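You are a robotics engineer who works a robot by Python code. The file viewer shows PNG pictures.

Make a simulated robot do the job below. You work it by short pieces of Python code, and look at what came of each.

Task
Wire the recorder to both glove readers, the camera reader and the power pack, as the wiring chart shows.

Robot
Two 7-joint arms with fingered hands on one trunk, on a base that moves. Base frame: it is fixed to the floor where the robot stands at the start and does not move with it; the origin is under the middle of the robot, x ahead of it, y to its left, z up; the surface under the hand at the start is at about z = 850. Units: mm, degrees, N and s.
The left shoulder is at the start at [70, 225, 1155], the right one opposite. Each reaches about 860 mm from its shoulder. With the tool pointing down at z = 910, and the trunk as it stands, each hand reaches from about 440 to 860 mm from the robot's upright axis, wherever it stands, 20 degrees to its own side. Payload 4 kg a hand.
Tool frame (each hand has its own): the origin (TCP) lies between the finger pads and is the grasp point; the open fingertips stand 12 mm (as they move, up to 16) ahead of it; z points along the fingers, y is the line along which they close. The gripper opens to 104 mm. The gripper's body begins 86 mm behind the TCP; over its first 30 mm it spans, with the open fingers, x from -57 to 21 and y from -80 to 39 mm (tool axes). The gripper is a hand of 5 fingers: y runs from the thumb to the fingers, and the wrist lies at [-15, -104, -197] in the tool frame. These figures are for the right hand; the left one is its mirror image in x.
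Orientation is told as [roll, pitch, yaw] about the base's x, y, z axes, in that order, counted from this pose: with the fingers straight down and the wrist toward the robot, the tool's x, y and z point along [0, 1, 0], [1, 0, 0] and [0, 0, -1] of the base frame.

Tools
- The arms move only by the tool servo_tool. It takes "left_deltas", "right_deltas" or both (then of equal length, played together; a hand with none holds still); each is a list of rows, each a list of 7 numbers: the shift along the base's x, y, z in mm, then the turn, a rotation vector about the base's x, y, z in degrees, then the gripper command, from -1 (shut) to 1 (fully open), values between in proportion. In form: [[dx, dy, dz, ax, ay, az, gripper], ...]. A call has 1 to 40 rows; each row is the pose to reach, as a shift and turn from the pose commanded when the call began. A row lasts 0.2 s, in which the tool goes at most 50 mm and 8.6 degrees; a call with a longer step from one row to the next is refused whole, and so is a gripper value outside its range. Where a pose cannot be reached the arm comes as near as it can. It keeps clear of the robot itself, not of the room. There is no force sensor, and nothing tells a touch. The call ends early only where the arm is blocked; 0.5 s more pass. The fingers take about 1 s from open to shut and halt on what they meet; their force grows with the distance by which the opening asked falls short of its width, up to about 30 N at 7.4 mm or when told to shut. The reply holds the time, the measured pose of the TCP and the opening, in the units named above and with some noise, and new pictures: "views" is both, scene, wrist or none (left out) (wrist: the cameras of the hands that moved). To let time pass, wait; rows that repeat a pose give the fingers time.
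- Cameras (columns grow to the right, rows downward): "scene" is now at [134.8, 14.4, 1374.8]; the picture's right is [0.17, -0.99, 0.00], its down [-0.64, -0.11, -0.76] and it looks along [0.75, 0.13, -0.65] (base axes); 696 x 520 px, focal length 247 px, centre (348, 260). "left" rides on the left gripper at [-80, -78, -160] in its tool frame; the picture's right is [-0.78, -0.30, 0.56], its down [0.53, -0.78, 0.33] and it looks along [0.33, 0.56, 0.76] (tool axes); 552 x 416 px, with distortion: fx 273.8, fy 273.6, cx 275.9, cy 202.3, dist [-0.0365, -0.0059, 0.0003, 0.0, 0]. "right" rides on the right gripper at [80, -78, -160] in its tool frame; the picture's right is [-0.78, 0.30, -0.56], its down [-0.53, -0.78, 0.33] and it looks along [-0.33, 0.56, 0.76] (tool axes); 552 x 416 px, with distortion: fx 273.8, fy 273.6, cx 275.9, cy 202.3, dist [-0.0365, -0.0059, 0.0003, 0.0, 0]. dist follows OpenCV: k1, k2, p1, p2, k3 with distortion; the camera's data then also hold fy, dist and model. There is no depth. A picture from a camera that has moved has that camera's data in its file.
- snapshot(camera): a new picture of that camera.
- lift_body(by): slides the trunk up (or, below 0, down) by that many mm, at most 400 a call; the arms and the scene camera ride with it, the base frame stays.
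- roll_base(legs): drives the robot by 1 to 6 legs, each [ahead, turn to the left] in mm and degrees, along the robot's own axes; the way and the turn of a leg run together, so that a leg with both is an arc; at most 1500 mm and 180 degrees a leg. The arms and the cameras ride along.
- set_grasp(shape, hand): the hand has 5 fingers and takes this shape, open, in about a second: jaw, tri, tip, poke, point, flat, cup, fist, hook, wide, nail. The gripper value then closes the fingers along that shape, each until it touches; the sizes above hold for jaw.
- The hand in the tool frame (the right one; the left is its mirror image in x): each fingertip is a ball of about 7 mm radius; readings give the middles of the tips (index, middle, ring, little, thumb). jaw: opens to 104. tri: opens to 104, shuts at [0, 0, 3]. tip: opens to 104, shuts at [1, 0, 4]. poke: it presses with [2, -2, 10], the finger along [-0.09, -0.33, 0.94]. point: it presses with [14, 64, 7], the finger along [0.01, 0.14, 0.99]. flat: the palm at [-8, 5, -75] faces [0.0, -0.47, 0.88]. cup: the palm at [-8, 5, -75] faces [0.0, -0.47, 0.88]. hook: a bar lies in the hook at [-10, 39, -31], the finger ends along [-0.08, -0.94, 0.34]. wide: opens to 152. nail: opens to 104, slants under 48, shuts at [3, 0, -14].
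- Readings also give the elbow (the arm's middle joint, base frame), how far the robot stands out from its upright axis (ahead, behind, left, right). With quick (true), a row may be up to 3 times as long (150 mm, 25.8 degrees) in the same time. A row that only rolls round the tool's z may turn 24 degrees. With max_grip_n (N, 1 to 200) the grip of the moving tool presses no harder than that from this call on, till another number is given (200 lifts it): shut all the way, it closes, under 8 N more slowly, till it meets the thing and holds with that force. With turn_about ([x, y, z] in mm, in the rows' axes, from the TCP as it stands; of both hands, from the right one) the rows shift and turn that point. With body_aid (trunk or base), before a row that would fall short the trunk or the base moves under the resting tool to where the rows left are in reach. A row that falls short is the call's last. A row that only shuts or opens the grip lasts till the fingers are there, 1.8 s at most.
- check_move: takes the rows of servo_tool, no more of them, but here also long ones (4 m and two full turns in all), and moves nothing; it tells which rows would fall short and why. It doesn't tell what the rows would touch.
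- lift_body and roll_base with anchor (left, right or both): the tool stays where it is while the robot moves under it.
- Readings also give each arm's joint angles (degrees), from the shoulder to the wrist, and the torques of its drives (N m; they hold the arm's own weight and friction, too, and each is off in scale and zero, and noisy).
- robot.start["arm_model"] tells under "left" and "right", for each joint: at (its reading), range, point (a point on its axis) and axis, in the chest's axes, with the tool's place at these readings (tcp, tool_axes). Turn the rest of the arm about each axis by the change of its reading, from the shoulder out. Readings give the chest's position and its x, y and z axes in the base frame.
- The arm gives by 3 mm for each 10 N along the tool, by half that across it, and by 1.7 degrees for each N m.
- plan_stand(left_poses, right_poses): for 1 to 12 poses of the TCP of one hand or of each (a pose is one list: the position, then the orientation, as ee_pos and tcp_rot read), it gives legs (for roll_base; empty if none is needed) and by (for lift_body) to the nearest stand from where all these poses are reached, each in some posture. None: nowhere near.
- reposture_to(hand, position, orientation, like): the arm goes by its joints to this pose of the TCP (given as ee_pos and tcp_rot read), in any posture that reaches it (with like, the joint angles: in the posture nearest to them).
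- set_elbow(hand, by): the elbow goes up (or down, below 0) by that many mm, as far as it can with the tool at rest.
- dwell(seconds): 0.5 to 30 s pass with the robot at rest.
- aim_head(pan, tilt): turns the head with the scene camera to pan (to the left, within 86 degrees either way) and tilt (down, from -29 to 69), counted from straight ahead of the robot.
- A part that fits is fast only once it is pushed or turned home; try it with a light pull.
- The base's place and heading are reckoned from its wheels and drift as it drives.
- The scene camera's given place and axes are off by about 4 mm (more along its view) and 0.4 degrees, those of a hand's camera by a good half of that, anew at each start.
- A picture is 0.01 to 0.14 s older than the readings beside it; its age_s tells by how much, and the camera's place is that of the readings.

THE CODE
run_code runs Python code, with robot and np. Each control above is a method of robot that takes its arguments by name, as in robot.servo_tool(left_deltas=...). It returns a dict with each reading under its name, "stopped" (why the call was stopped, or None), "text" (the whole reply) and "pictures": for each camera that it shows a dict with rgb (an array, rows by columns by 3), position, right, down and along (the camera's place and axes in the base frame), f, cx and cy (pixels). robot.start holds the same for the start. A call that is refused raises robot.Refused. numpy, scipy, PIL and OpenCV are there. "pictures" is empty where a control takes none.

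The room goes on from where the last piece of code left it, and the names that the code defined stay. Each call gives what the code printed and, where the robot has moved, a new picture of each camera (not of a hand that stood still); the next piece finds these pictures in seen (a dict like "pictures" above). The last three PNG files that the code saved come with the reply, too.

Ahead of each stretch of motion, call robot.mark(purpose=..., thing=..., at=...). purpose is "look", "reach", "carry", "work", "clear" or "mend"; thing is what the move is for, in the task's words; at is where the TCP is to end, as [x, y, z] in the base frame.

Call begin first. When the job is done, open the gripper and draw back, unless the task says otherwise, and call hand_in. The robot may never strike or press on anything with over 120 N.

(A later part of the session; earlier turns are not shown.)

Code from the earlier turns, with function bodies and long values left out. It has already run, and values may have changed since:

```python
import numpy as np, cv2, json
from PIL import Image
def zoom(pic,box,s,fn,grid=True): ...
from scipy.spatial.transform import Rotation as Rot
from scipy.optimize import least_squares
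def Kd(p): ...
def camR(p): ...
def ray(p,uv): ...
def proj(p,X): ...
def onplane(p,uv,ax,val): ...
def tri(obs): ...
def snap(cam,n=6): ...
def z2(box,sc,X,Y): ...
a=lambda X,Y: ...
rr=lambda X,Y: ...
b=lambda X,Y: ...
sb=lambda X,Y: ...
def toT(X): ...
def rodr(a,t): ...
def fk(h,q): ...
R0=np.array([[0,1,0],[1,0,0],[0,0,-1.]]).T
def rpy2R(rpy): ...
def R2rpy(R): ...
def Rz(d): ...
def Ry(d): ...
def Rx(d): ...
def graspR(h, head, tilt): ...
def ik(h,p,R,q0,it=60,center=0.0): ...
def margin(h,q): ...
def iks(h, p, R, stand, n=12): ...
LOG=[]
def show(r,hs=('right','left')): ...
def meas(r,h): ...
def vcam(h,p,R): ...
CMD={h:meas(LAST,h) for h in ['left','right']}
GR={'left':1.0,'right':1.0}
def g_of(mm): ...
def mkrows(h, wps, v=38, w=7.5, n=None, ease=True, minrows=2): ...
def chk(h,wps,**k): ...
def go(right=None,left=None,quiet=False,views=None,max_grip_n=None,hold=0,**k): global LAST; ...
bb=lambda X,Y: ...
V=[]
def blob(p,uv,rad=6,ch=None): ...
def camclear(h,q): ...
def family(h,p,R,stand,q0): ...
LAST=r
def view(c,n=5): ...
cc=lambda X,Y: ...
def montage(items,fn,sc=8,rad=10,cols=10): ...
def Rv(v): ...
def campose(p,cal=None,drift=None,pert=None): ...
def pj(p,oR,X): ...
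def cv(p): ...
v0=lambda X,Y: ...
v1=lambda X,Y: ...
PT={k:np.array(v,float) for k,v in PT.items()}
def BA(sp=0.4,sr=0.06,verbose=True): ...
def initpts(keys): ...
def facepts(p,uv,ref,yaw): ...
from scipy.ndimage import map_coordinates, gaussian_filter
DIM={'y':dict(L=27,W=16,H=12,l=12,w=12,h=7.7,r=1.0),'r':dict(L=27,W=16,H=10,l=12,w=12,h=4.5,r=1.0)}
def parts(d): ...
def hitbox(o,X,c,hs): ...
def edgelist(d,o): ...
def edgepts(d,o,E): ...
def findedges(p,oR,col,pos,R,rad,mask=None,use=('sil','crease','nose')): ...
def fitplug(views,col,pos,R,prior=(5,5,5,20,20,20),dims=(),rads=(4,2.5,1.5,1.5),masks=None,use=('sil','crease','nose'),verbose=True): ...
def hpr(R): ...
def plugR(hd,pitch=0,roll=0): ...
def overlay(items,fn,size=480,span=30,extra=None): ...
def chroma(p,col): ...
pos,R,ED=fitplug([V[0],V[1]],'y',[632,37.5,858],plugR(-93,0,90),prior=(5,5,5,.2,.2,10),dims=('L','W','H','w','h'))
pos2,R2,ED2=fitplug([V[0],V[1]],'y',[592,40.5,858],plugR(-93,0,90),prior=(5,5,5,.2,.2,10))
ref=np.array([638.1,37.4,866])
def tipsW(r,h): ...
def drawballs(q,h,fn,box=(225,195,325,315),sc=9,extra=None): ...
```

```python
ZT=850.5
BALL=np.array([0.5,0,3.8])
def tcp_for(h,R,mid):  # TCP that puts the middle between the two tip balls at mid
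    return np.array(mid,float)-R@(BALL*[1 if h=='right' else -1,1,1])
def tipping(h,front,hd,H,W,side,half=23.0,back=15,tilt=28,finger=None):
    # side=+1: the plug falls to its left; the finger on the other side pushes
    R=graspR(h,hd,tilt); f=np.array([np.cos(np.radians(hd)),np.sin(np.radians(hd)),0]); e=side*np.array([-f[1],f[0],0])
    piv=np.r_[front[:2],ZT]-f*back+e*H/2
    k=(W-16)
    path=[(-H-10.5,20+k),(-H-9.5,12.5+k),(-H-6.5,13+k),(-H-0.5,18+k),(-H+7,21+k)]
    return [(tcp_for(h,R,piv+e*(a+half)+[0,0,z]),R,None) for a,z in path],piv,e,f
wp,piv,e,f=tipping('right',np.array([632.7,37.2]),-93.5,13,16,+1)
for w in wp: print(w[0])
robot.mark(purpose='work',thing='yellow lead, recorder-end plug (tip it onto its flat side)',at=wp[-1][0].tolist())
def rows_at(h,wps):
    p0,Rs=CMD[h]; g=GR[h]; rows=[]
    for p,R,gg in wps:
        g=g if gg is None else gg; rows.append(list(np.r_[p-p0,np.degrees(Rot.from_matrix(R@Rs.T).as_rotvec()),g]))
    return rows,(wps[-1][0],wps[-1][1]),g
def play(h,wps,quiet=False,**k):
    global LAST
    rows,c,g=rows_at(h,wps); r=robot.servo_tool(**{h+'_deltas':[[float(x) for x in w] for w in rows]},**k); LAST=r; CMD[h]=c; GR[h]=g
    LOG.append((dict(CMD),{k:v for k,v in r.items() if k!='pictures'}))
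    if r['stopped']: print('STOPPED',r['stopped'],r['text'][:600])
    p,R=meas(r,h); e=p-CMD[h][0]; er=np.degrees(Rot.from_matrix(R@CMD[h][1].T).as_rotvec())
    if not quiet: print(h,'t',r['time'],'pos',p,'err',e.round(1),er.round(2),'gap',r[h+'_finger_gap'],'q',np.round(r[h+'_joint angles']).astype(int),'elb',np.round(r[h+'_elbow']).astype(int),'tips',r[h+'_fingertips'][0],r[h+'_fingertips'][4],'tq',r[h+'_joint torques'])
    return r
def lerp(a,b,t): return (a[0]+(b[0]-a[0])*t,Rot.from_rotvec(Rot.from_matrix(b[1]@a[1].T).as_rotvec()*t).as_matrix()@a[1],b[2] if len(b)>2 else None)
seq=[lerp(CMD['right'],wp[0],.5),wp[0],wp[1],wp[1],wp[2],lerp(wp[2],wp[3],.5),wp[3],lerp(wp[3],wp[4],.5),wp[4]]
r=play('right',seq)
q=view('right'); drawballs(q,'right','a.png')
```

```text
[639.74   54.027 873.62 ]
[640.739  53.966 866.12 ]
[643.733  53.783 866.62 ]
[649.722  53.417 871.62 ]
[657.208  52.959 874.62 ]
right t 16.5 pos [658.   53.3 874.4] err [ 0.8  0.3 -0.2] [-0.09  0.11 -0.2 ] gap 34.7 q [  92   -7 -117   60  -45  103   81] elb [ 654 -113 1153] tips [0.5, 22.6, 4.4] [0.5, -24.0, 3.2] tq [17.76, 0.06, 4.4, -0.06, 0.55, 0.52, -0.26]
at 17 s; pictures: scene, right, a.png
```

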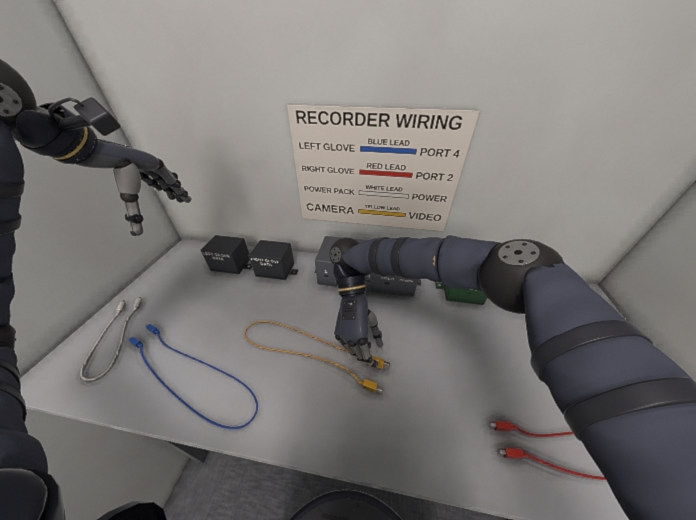

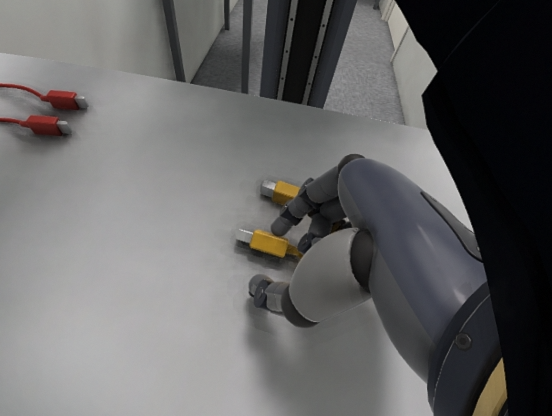

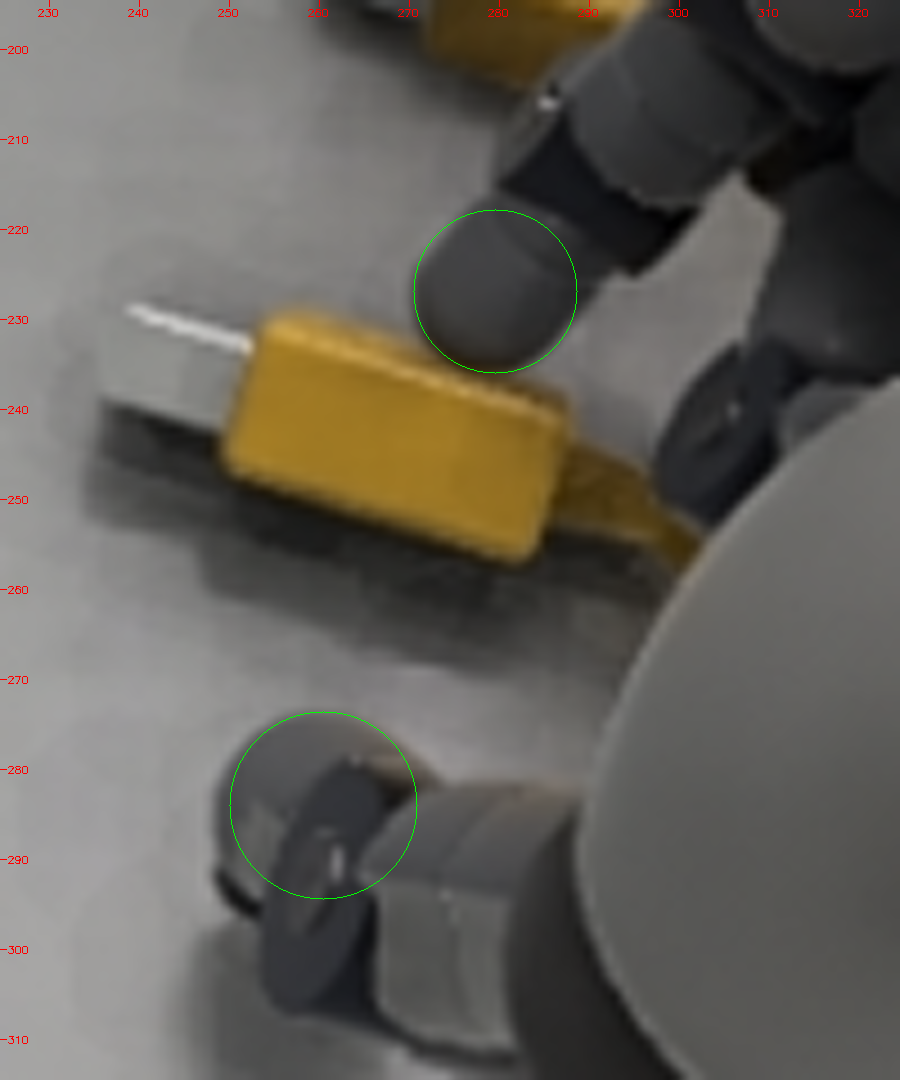

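```python
DIM['y']=dict(L=27.3,W=16,H=13,l=12,w=12,h=7.7,r=1.0)
q=V[-1]; out=[]
for roll,x in [(60,647),(35,648),(0,648)]:
    pos,R,ED=fitplug([q],'y',[x,36.5,859.5],plugR(-93,0,roll),prior=(5,5,.15,10,3,10)); out.append((q,'y',pos,R,ED[0]))
overlay(out,'a.png')
sc=view('scene'); zoom(sc,(345,345,405,400),16,'b.png')
print(tipsW(q['rd'],'right')[[0,4]])
```

```text
fit [644.5   34.09 859.52] hd/pitch/roll [-92.2   0.6  59.4] n [100] med 0.21 sd [0.15 0.13 0.15 0.88 0.46 1.33] {}
fit [645.83  33.67 859.51] hd/pitch/roll [-90.9  -2.6  46.4] n [52] med 0.35 sd [0.22 0.26 0.15 2.39 1.19 2.14] {}
fit [647.56  33.84 859.5 ] hd/pitch/roll [-91.7  -1.   -1.8] n [68] med 0.23 sd [0.16 0.31 0.15 1.32 2.74 1.3 ] {}
[[635.279  52.251 870.794]
 [681.82   49.807 871.771]]
at 17 s; pictures: a.png, b.png
```

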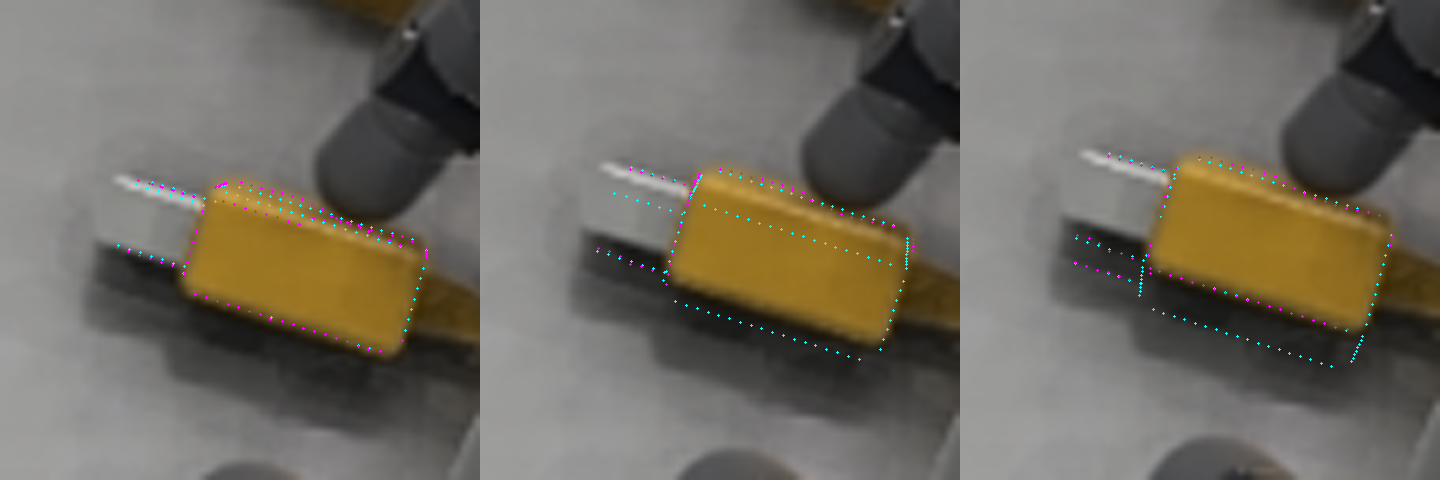

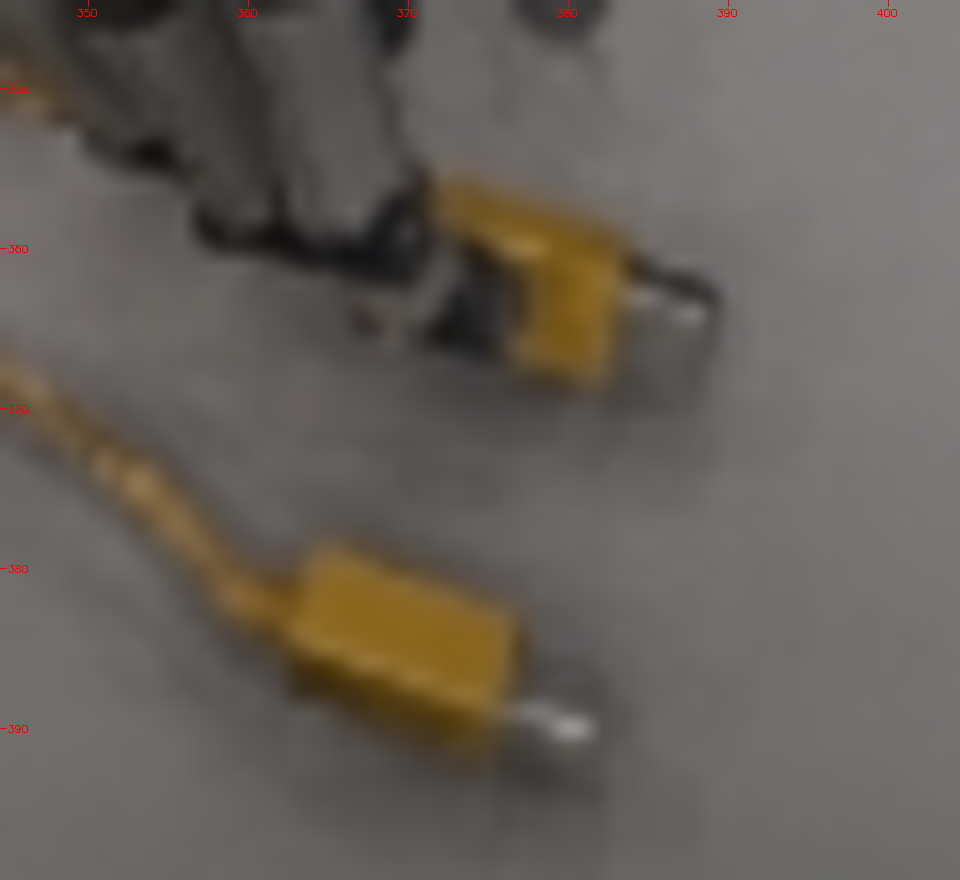

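```python
p0,Rc=CMD['right']
r=play('right',[(p0+e*4,Rc,None),(p0+e*8+[0,0,-.3],Rc,None),(p0+e*11+[0,0,-.8],Rc,None)])
q=view('right'); drawballs(q,'right','a.png')
out=[]
for roll,x in [(50,654),(20,654),(0,654)]:
    pos,R,ED=fitplug([q],'y',[x,33.5,858],plugR(-92,0,roll),prior=(5,5,.15,10,3,10)); out.append((q,'y',pos,R,ED[0]))
overlay(out,'b.png')
```

```text
right t 17.8 pos [667.8  52.2 874.1] err [-0.4 -0.1  0.3] [-0.09  0.11 -0.2 ] gap 35.0 q [  88   -7 -112   57  -51  107   81] elb [ 653 -113 1137] tips [0.0, 23.3, 4.2] [0.5, -24.0, 3.2] tq [18.11, 0.64, 4.61, 0.82, 0.42, 0.42, -0.17]
fit [653.11  33.6  857.99] hd/pitch/roll [-88.4   1.3  37.1] n [85] med 0.1 sd [0.12 0.16 0.15 0.99 0.81 1.62] {}
fit [653.09  33.59 857.99] hd/pitch/roll [-88.3   1.1  36.9] n [84] med 0.11 sd [0.12 0.16 0.15 0.99 1.16 1.39] {}
fit [653.67  33.68 858.03] hd/pitch/roll [-89.2   1.6 -18.4] n [77] med 0.23 sd [0.14 0.16 0.16 1.54 1.8  0.78] {}
at 18 s; pictures: scene, right, a.png, b.png
```

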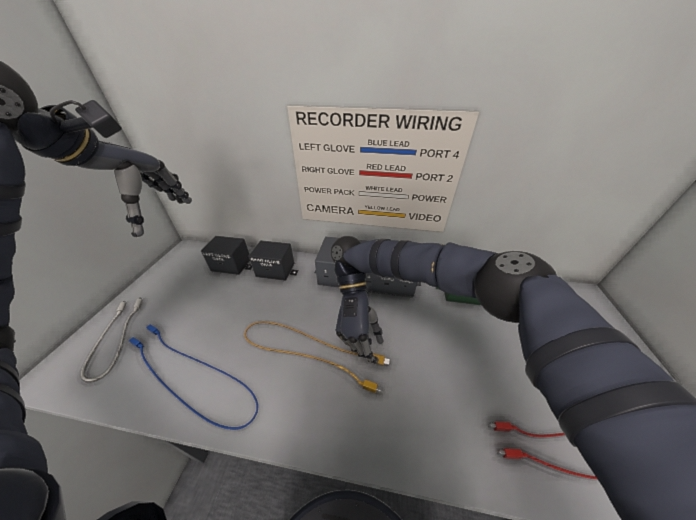

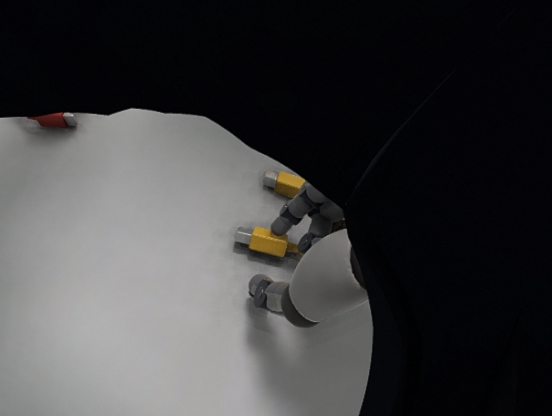

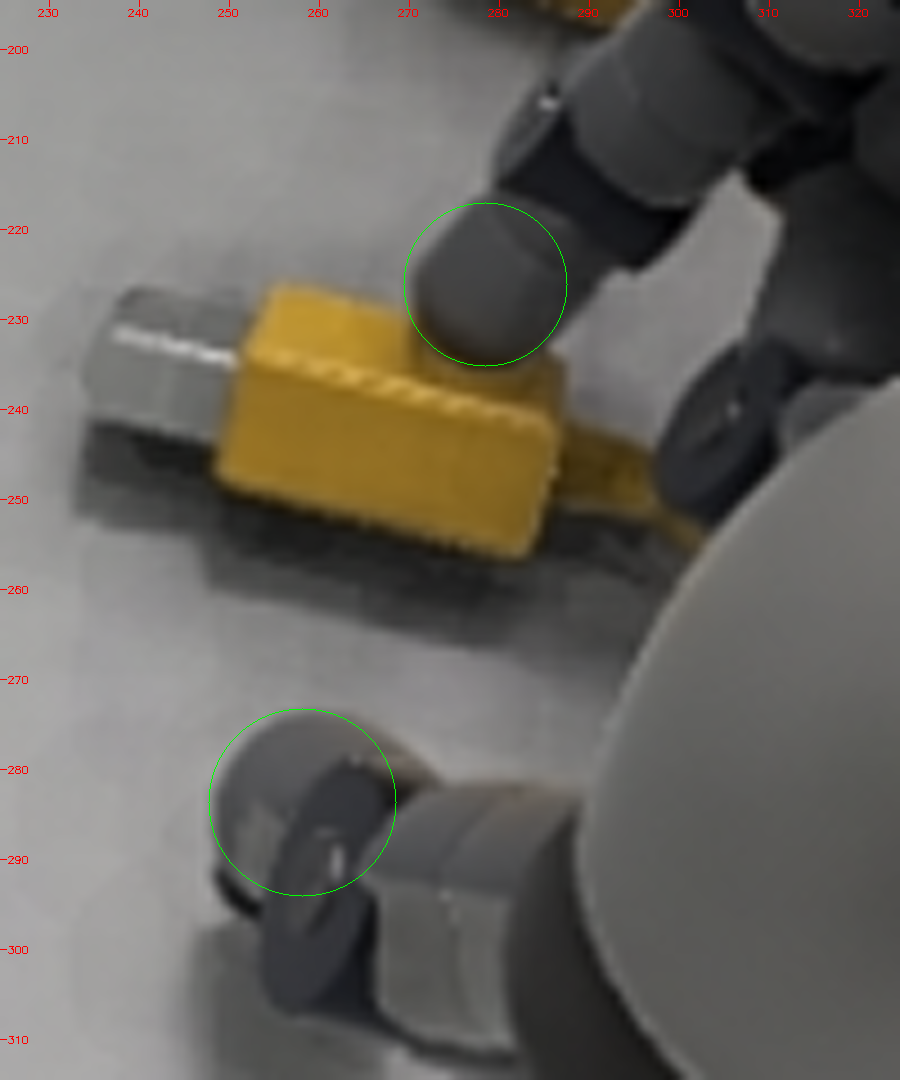

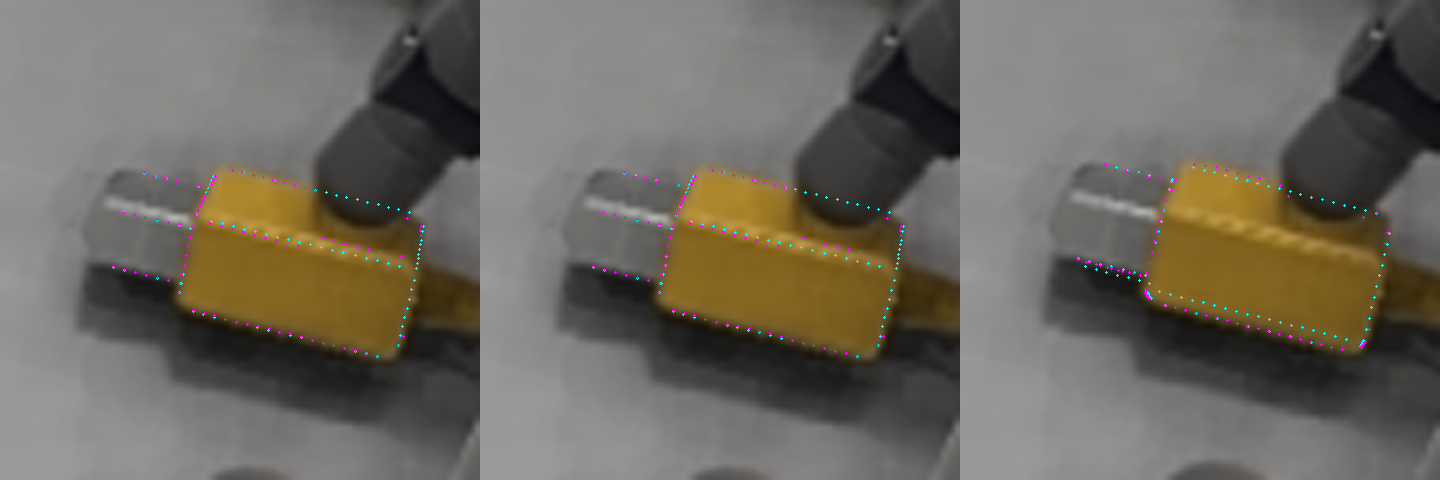

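```python
p0,Rc=CMD['right']
r=play('right',[(p0+e*4+[0,0,-.5],Rc,None),(p0+e*8+[0,0,-1.0],Rc,None),(p0+e*11+[0,0,-1.6],Rc,None)])
q=view('right'); drawballs(q,'right','a.png')
out=[]
for roll,x in [(20,659),(0,659)]:
    pos,R,ED=fitplug([q],'y',[x,33.5,857.5],plugR(-88,0,roll),prior=(5,5,.15,10,3,10)); out.append((q,'y',pos,R,ED[0]))
overlay(out,'b.png')
```

```text
right t 18.8 pos [679.4  52.5 873. ] err [0.2 0.9 0.8] [-0.09  0.21 -0.2 ] gap 34.0 q [  85   -7 -106   53  -57  111   80] elb [ 651 -112 1120] tips [0.0, 23.3, 4.2] [0.5, -24.0, 3.2] tq [18.89, -0.49, 4.05, 1.17, 0.34, 0.26, -0.22]
numpy/_core/fromnumeric.py:3860: RuntimeWarning: Mean of empty slice.
  return _methods._mean(a, axis=axis, dtype=dtype,
numpy/_core/_methods.py:144: RuntimeWarning: invalid value encountered in scalar divide
  ret = ret.dtype.type(ret / rcount)
fit [659.   33.5 857.5] hd/pitch/roll [-88.   0.  20.] n [0] med nan sd [ 5.    5.    0.15 10.    3.   10.  ] {}
fit [659.   33.5 857.5] hd/pitch/roll [-88.   0.   0.] n [0] med nan sd [ 5.    5.    0.15 10.    3.   10.  ] {}
at 19 s; pictures: scene, right, a.png, b.png
```

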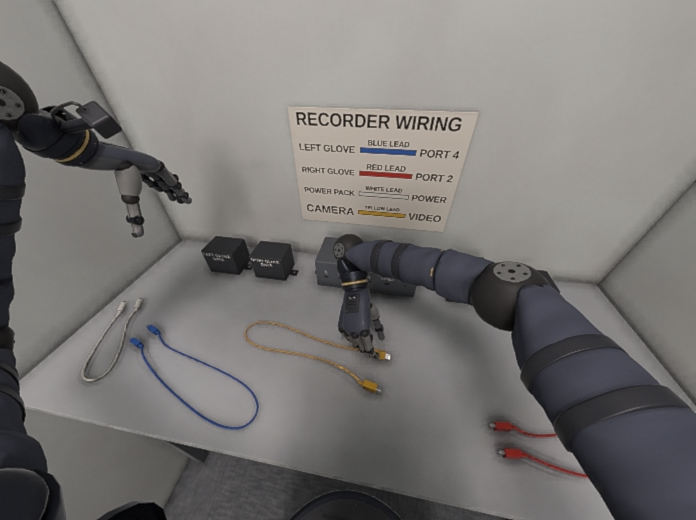

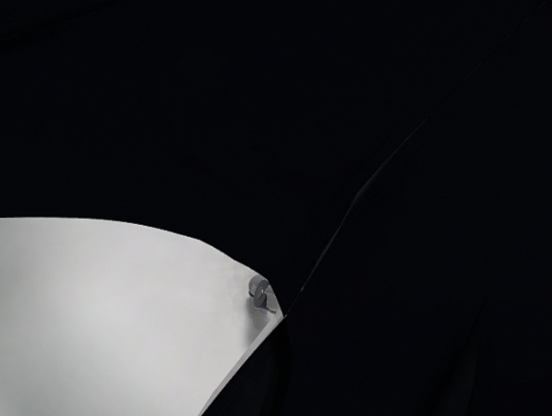

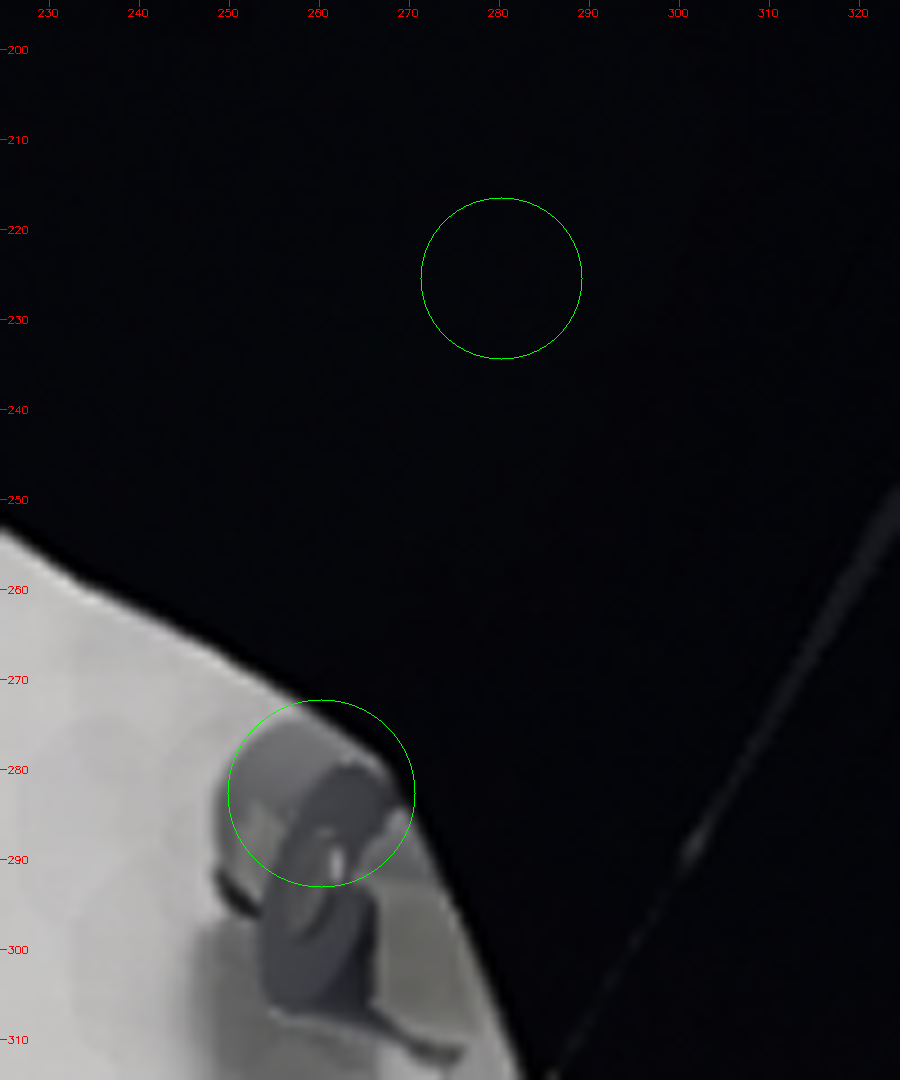

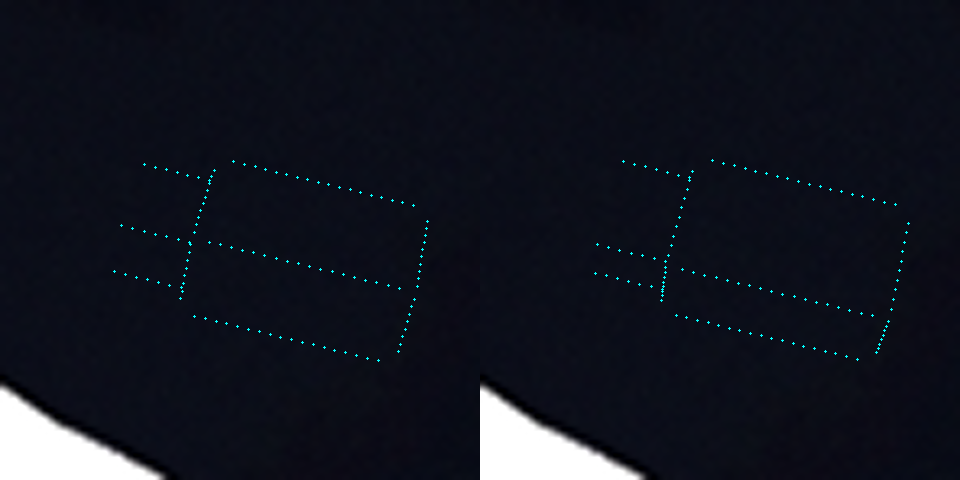

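```python
V.pop()
robot.mark(purpose='look',thing='yellow lead, recorder-end plug',at=CMD['right'][0].tolist())
r=robot.set_elbow(hand='right',by=110); LAST=r; show(r,['right']); print(camclear('right',np.array(r['right_joint angles'])))
q=view('right'); drawballs(q,'right','a.png')
out=[]
for roll,x in [(20,661),(0,661)]:
    pos,R,ED=fitplug([q],'y',[x,33.5,857.5],plugR(-88,0,roll),prior=(5,5,.15,10,3,10)); out.append((q,'y',pos,R,ED[0]))
overlay(out,'b.png'); print(tipsW(q['rd'],'right')[[0,4]])
```

```text
t 20.3 stopped None base [238.4, 7.4, 6.3] chest [240.8, 10.4, 1154.8]
right [679.4, 52.4, 872.8] [28.0, -0.1, 176.3] gap 33.1 q [99.7, -16.1, -140.0, 53.1, -24.3, 98.7, 66.2] elb [634.0, -71.3, 1194.3] 
   tips [[-0.9, 22.2, 3.4], [-9.3, -3.8, -47.2], [-24.9, -7.8, -55.9], [-36.9, -8.6, -62.2], [0.5, -24.0, 3.2]] tq [17.6, 2.55, 2.89, -1.71, 0.14, 0.57, -0.19]
(np.float64(51.80416353976184), np.float64(48.79781736545998))
fit [666.77  32.94 857.49] hd/pitch/roll [-89.6   1.8  36.5] n [86] med 0.17 sd [0.12 0.15 0.15 0.8  1.05 1.27] {}
fit [666.78  32.92 857.49] hd/pitch/roll [-89.6   1.8  36.7] n [84] med 0.12 sd [0.12 0.15 0.15 0.81 1.25 1.1 ] {}
[[657.189  53.033 869.414]
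 [703.22   48.912 870.167]]
at 20 s; pictures: scene, a.png, b.png
```

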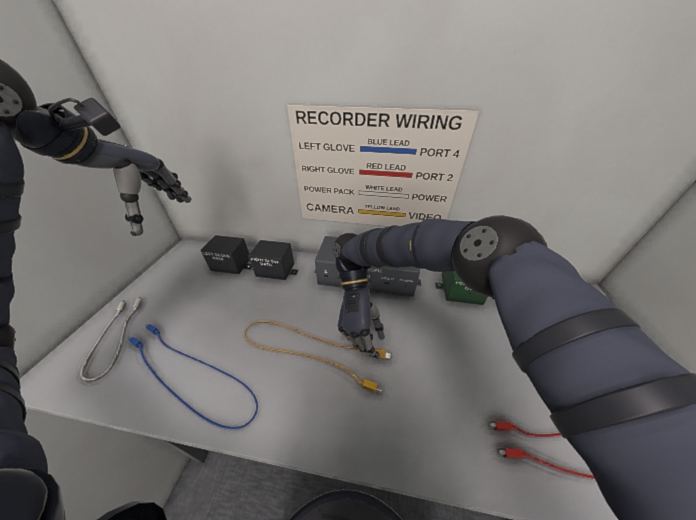

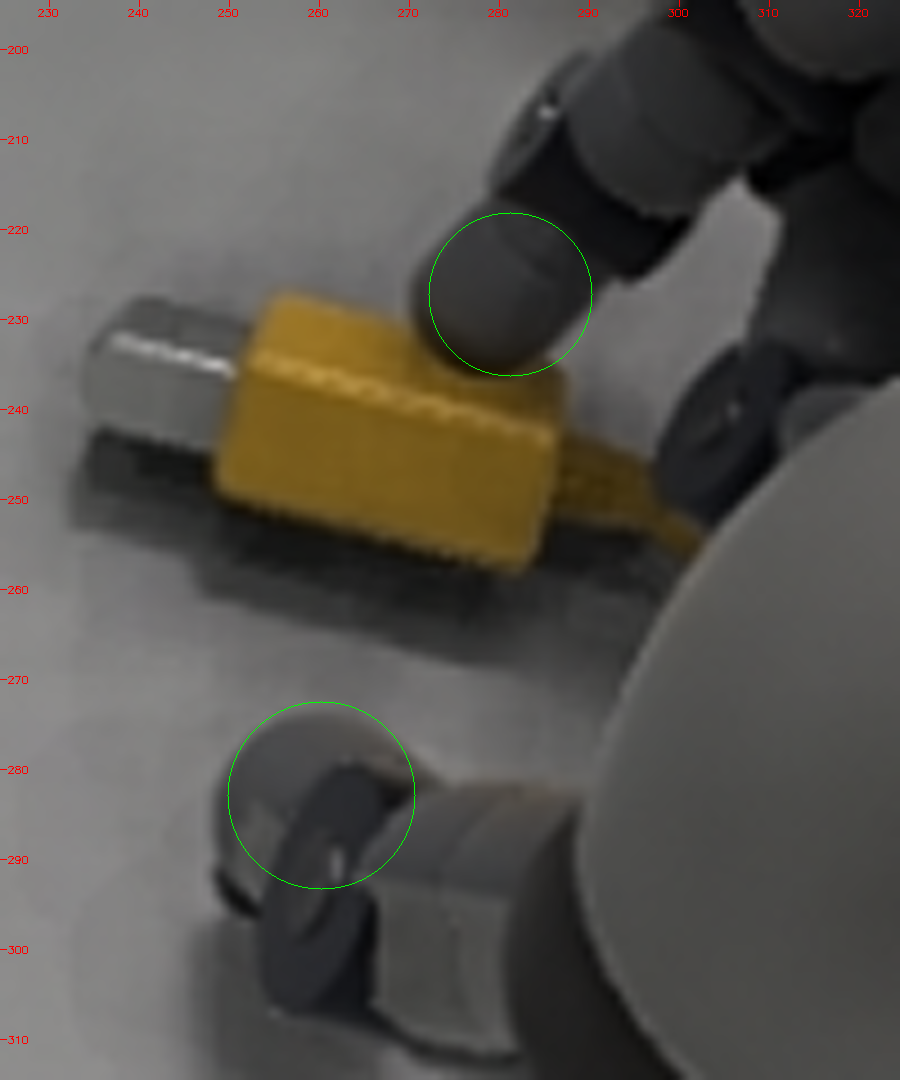

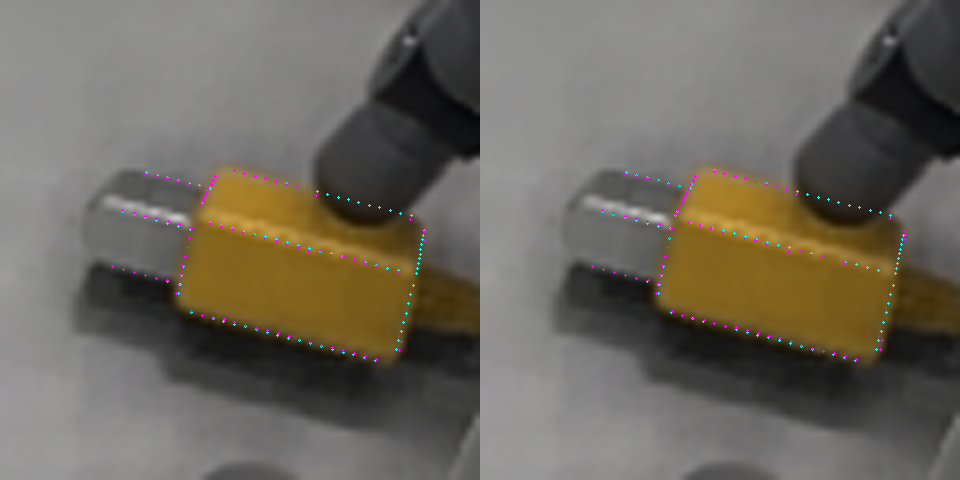

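```python
p0,Rc=CMD['right']
robot.mark(purpose='work',thing='yellow lead, recorder-end plug (tip it onto its flat side)',at=(p0+[1,0,4]).tolist())
r=play('right',[(p0+e*0.5+[0,0,2],Rc,None),(p0+e*1+[0,0,4],Rc,None)])
q=view('right'); drawballs(q,'right','a.png')
out=[]
for roll,x in [(60,665),(30,666),(0,668)]:
    pos,R,ED=fitplug([q],'y',[x,33,858.5],plugR(-89,0,roll),prior=(5,5,.15,10,3,10)); out.append((q,'y',pos,R,ED[0]))
overlay(out,'b.png'); print(tipsW(q['rd'],'right')[[0,4]])
```

```text
right t 21.1 pos [680.4  52.5 875.6] err [ 0.2  0.9 -0.6] [ 0.01  0.1  -0.2 ] gap 32.8 q [  99  -15 -138   53  -26   99   67] elb [ 638  -71 1192] tips [-0.9, 22.2, 3.4] [0.5, -24.0, 3.2] tq [18.14, 1.5, 2.71, -1.84, 0.44, 0.62, -0.21]
fit [667.53  33.18 858.53] hd/pitch/roll [-87.    2.9  48.6] n [83] med 0.24 sd [0.19 0.13 0.16 1.1  0.73 1.41] {}
fit [667.84  33.21 858.49] hd/pitch/roll [-85.9   4.   44.2] n [87] med 0.13 sd [0.13 0.15 0.15 0.99 0.94 1.44] {}
fit [668.18  33.   858.51] hd/pitch/roll [-87.3   1.4 -25.6] n [96] med 0.33 sd [0.16 0.15 0.15 0.   0.11 0.5 ] {}
[[658.189  53.133 872.214]
 [704.22   49.012 872.967]]
at 21 s; pictures: scene, right, a.png, b.png
```

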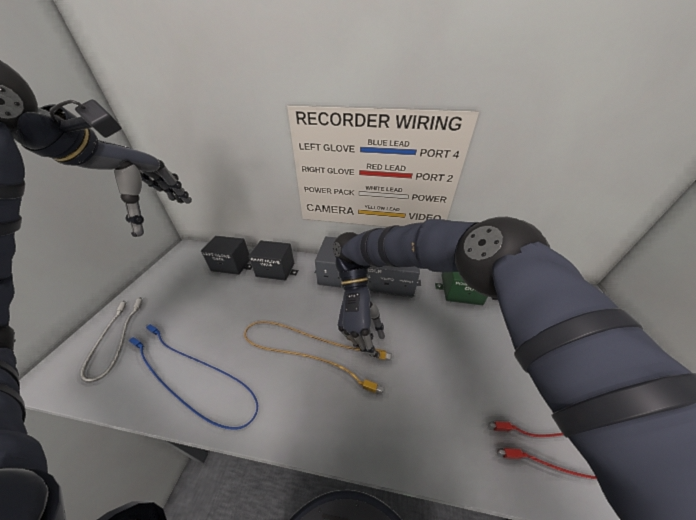

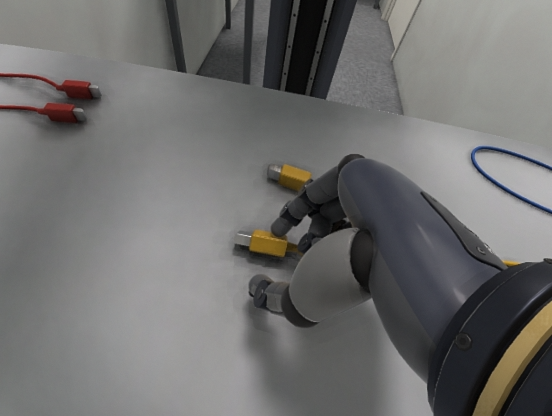

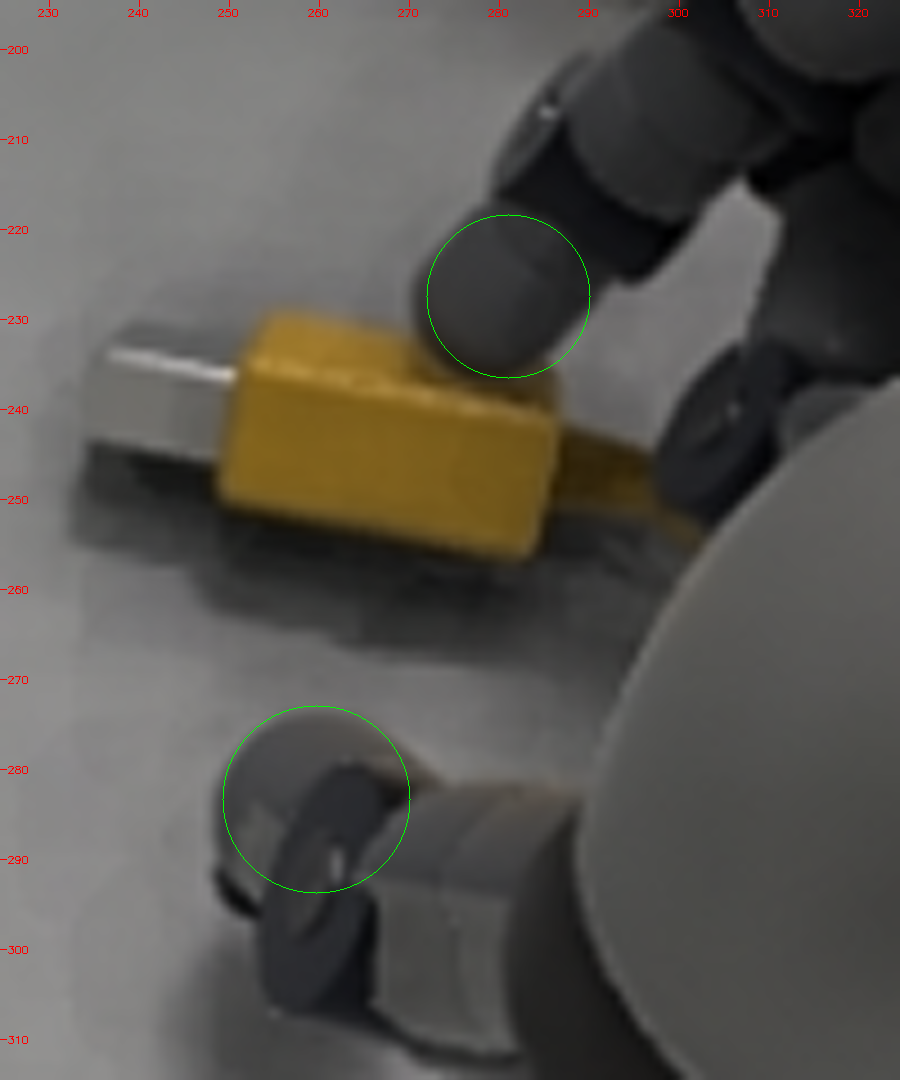

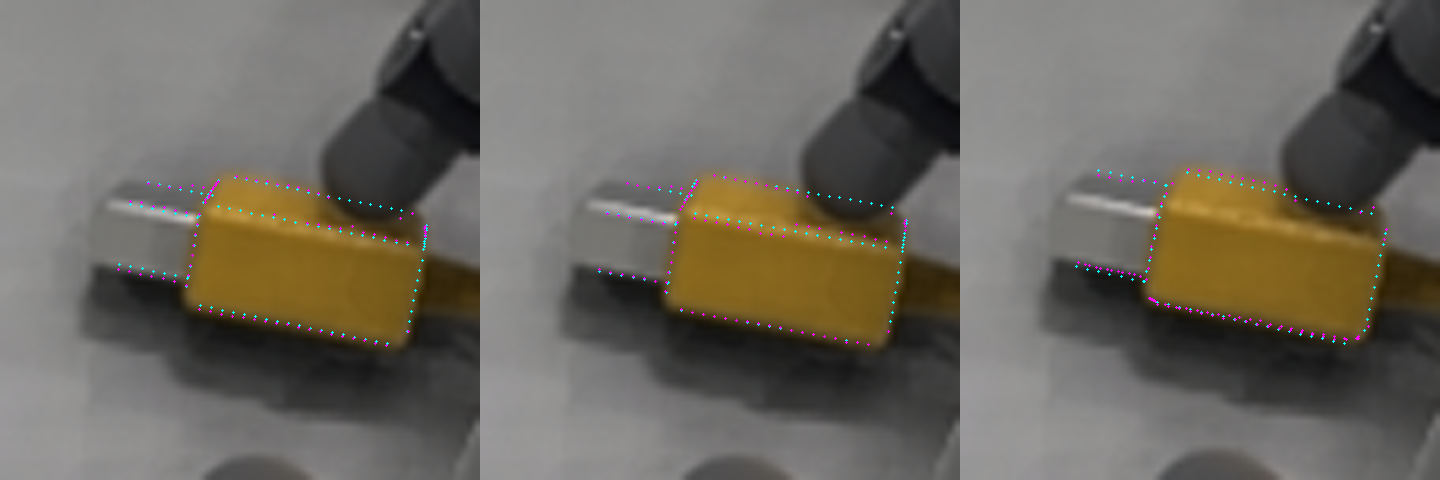

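```python
ZT=850.0
def handR(h,head,tilt,roll):
    # roll>0 turns the hand about the plug's axis so that the thumb rises
    sg=1 if h=='right' else -1
    return Rz(head)@Rx(sg*roll)@Ry(-tilt)@Rz(-90*sg)@R0
print(handR('right',0,0,90).round(2))
stand=(241,10.4,6.2,1155)
for nm,h in [('vid','right'),('CAM','right'),('p2','right'),('RG','right'),('p4','right'),('p4','left'),('LG','left'),('RG','left')]:
    for tilt in (32,):
        R=handR(h,5.6,tilt,78); p=PT[nm]-[20,2,0]
        res=iks(h,p,R,stand,n=8)
        print(nm,h,[(round(m),q.round().astype(int).tolist(),toT(e).round().astype(int).tolist(),round(camclear(h,q)[0])) for m,q,e in res[:3]])
for tilt in (20,28,35):
  for roll in (0,-12):
    print(tilt,roll,[(int(e[2]),int(q[5]),int(camclear('right',q)[0])) for q,e in family('right',np.array([658,50,864.]),handR('right',-90,tilt,roll),stand,np.array(LAST['right_joint angles']))])
```

```text
[[ 1.  0.  0.]
 [ 0. -0.  1.]
 [ 0. -1. -0.]]
vid right [(42, [60, 37, -74, 101, -122, 49, 3], [553, -422, 1023], 107), (24, [25, 1, -15, 101, 31, -87, 144], [467, -241, 863], 107), (22, [95, 33, -120, 101, 59, -23, -150], [597, -406, 1169], 107)]
CAM right [(62, [48, 70, -57, 80, -65, 53, -69], [413, -545, 1079], 107), (42, [25, 54, -12, 80, -90, 73, -64], [411, -506, 986], 107), (38, [24, 51, -6, 80, 85, -77, 116], [415, -493, 969], 107)]
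p2 right [(35, [71, 18, -89, 91, -129, 47, 22], [615, -321, 1052], 107), (33, [90, 14, -114, 91, 55, -31, -139], [636, -302, 1149], 107)]
RG right [(0, [76, -23, -96, 45, -118, 40, 19], [597, -93, 1079], 107), (0, [77, -23, -100, 45, 65, -38, -160], [599, -92, 1088], 107)]
p4 right [(38, [63, 30, -78, 98, -126, 50, 10], [578, -386, 1026], 107), (27, [95, 25, -120, 98, 55, -25, -141], [617, -364, 1172], 107), (17, [25, -6, -17, 98, 23, -86, 145], [467, -198, 867], 107)]
p4 left [(42, [65, 41, -80, 102, -117, 44, 0], [547, 413, 1046], 107), (26, [25, 3, -12, 102, 34, -88, 141], [465, 223, 863], 107), (7, [108, 28, -140, 102, 44, -8, -125], [598, 352, 1232], 107)]
LG left [(50, [63, 68, -74, 54, -49, 65, -91], [439, 508, 1095], 107), (34, [38, 56, -17, 54, 95, -81, 96], [442, 480, 1016], 107), (21, [88, 19, 116, 54, -69, -94, 42], [615, 337, 1135], 107)]
RG left [(59, [54, 68, -65, 85, -68, 49, -63], [426, 511, 1081], 107), (48, [28, 55, -22, 85, -90, 67, -58], [417, 478, 994], 107), (43, [26, 51, -14, 85, 85, -72, 121], [419, 463, 972], 107)]
20 0 [(1060, 115, 9), (1070, 113, 11), (1109, 105, 24), (1147, 98, 39), (1183, 92, 52), (1213, 88, 65), (1235, 85, 75)]
20 -12 [(1086, 115, 28), (1114, 110, 36), (1144, 105, 48), (1170, 102, 59), (1190, 99, 69)]
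28 0 [(1084, 115, 9), (1103, 111, 14), (1138, 104, 27), (1170, 99, 41), (1197, 95, 53), (1214, 92, 63)]
28 -12 [(1114, 115, 34), (1131, 112, 41), (1153, 108, 51), (1166, 107, 58)]
35 0 [(1104, 115, 11), (1127, 110, 18), (1156, 105, 31), (1179, 101, 43), (1189, 99, 50)]
35 -12 [(1137, 115, 48)]
at 21 s; pictures: none, as the robot has not moved
```

```python
p0,Rc=CMD['right']
Rg=handR('right',-90,28,-12)
T1=(tcp_for('right',Rg,[659,49,ZT+20]),Rg,None)
chk('right',[T1])
robot.mark(purpose='reach',thing='yellow lead, recorder-end plug',at=tcp_for('right',Rg,[659,49,ZT+11.5]).tolist())
r=go(right=[T1],n=5)
q=view('right'); drawballs(q,'right','a.png')
pos,R,ED=fitplug([q],'y',[659,34,ZT+8.3],plugR(-90,0,90),prior=(5,5,.15,5,3,10))
overlay([(q,'y',pos,R,ED[0])],'b.png'); print(tipsW(q['rd'],'right')[[0,4]])
```

```text
4 rows: every row is in reach
right fingertips at the last pose, as now bent (base frame): [[636.0, 50.0, 875.0], [672.0, 82.0, 909.0], [675.0, 100.0, 909.0], [676.0, 113.0, 908.0], [683.0, 50.0, 866.0]]
right t 22.6 pos [659.6  52.5 873.5] err [-0.   1.3  0.4] [-0.1   0.   -0.28] gap 33.7 q [  91  -14 -129   47  -31  112   65] elb [ 641  -78 1145]
fit [658.75  32.95 858.29] hd/pitch/roll [-83.7  -0.3  91.9] n [95] med 0.22 sd [0.14 0.16 0.15 0.81 1.11 1.49] {}
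[[634.883  50.61  875.102]
 [682.527  50.432 865.979]]
at 23 s; pictures: scene, right, a.png, b.png
```

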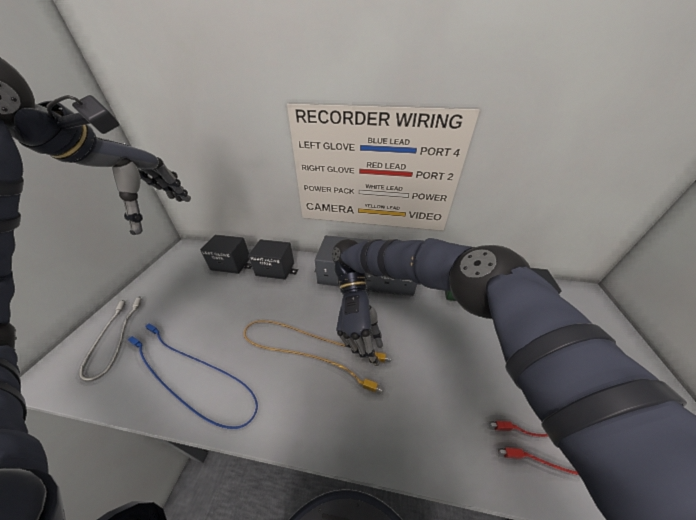

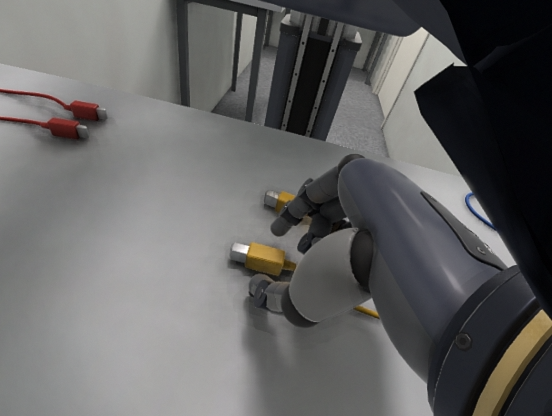

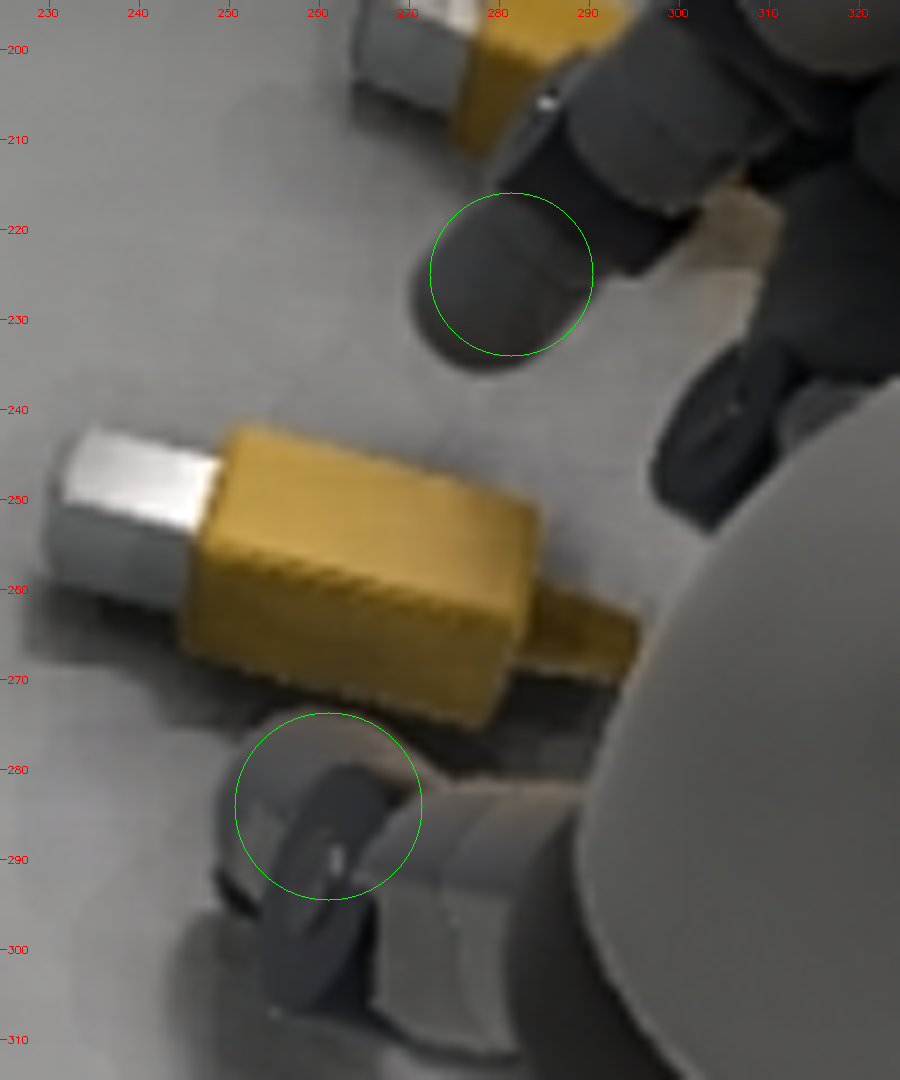

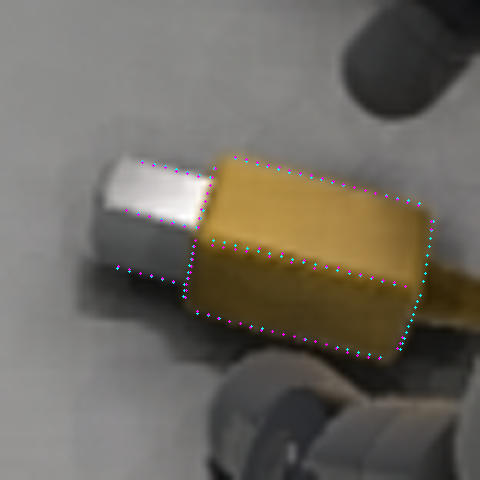

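```python
def fwd(hd): return np.array([np.cos(np.radians(hd)),np.sin(np.radians(hd)),0])
hd=-84; Rg=handR('right',hd,28,-12); mid=np.r_[pos[:2],ZT+11.3]-fwd(hd)*15+[0,-0.7,0]
T2=(tcp_for('right',Rg,mid),Rg,g_of(22))
chk('right',[T2])
r=play('right',[lerp(CMD['right'],T2,.6)[:2]+(g_of(24),),T2,(T2[0],Rg,g_of(22)),(T2[0],Rg,-1.0)])
q=view('right'); drawballs(q,'right','a.png')
pos,R,ED=fitplug([q],'y',pos,plugR(hd,0,90),prior=(5,5,.5,8,3,10))
overlay([(q,'y',pos,R,ED[0])],'b.png'); print(tipsW(q['rd'],'right')[[0,4]])
```

```text
3 rows: every row is in reach
right fingertips at the last pose, as now bent (base frame): [[635.0, 45.0, 866.0], [667.0, 81.0, 900.0], [668.0, 99.0, 900.0], [668.0, 113.0, 899.0], [681.0, 51.0, 857.0]]
right t 24.6 pos [658.6  49.4 864.8] err [ 1.  -0.   0.4] [-0.  -0.  -0.3] gap 8.5 q [  89  -15 -126   47  -38  113   63] elb [ 639  -76 1134] tips [2.1, 10.0, 4.1] [-0.2, -12.9, 2.0] tq [18.13, 0.54, 3.43, -0.34, 0.5, 0.77, -0.2]
fit [660.87  33.   858.12] hd/pitch/roll [-80.8   0.4  86. ] n [77] med 0.22 sd [0.39 0.2  0.56 1.08 1.26 1.63] {}
[[648.697  44.614 864.302]
 [670.847  49.856 860.299]]
at 25 s; pictures: scene, right, a.png, b.png
```

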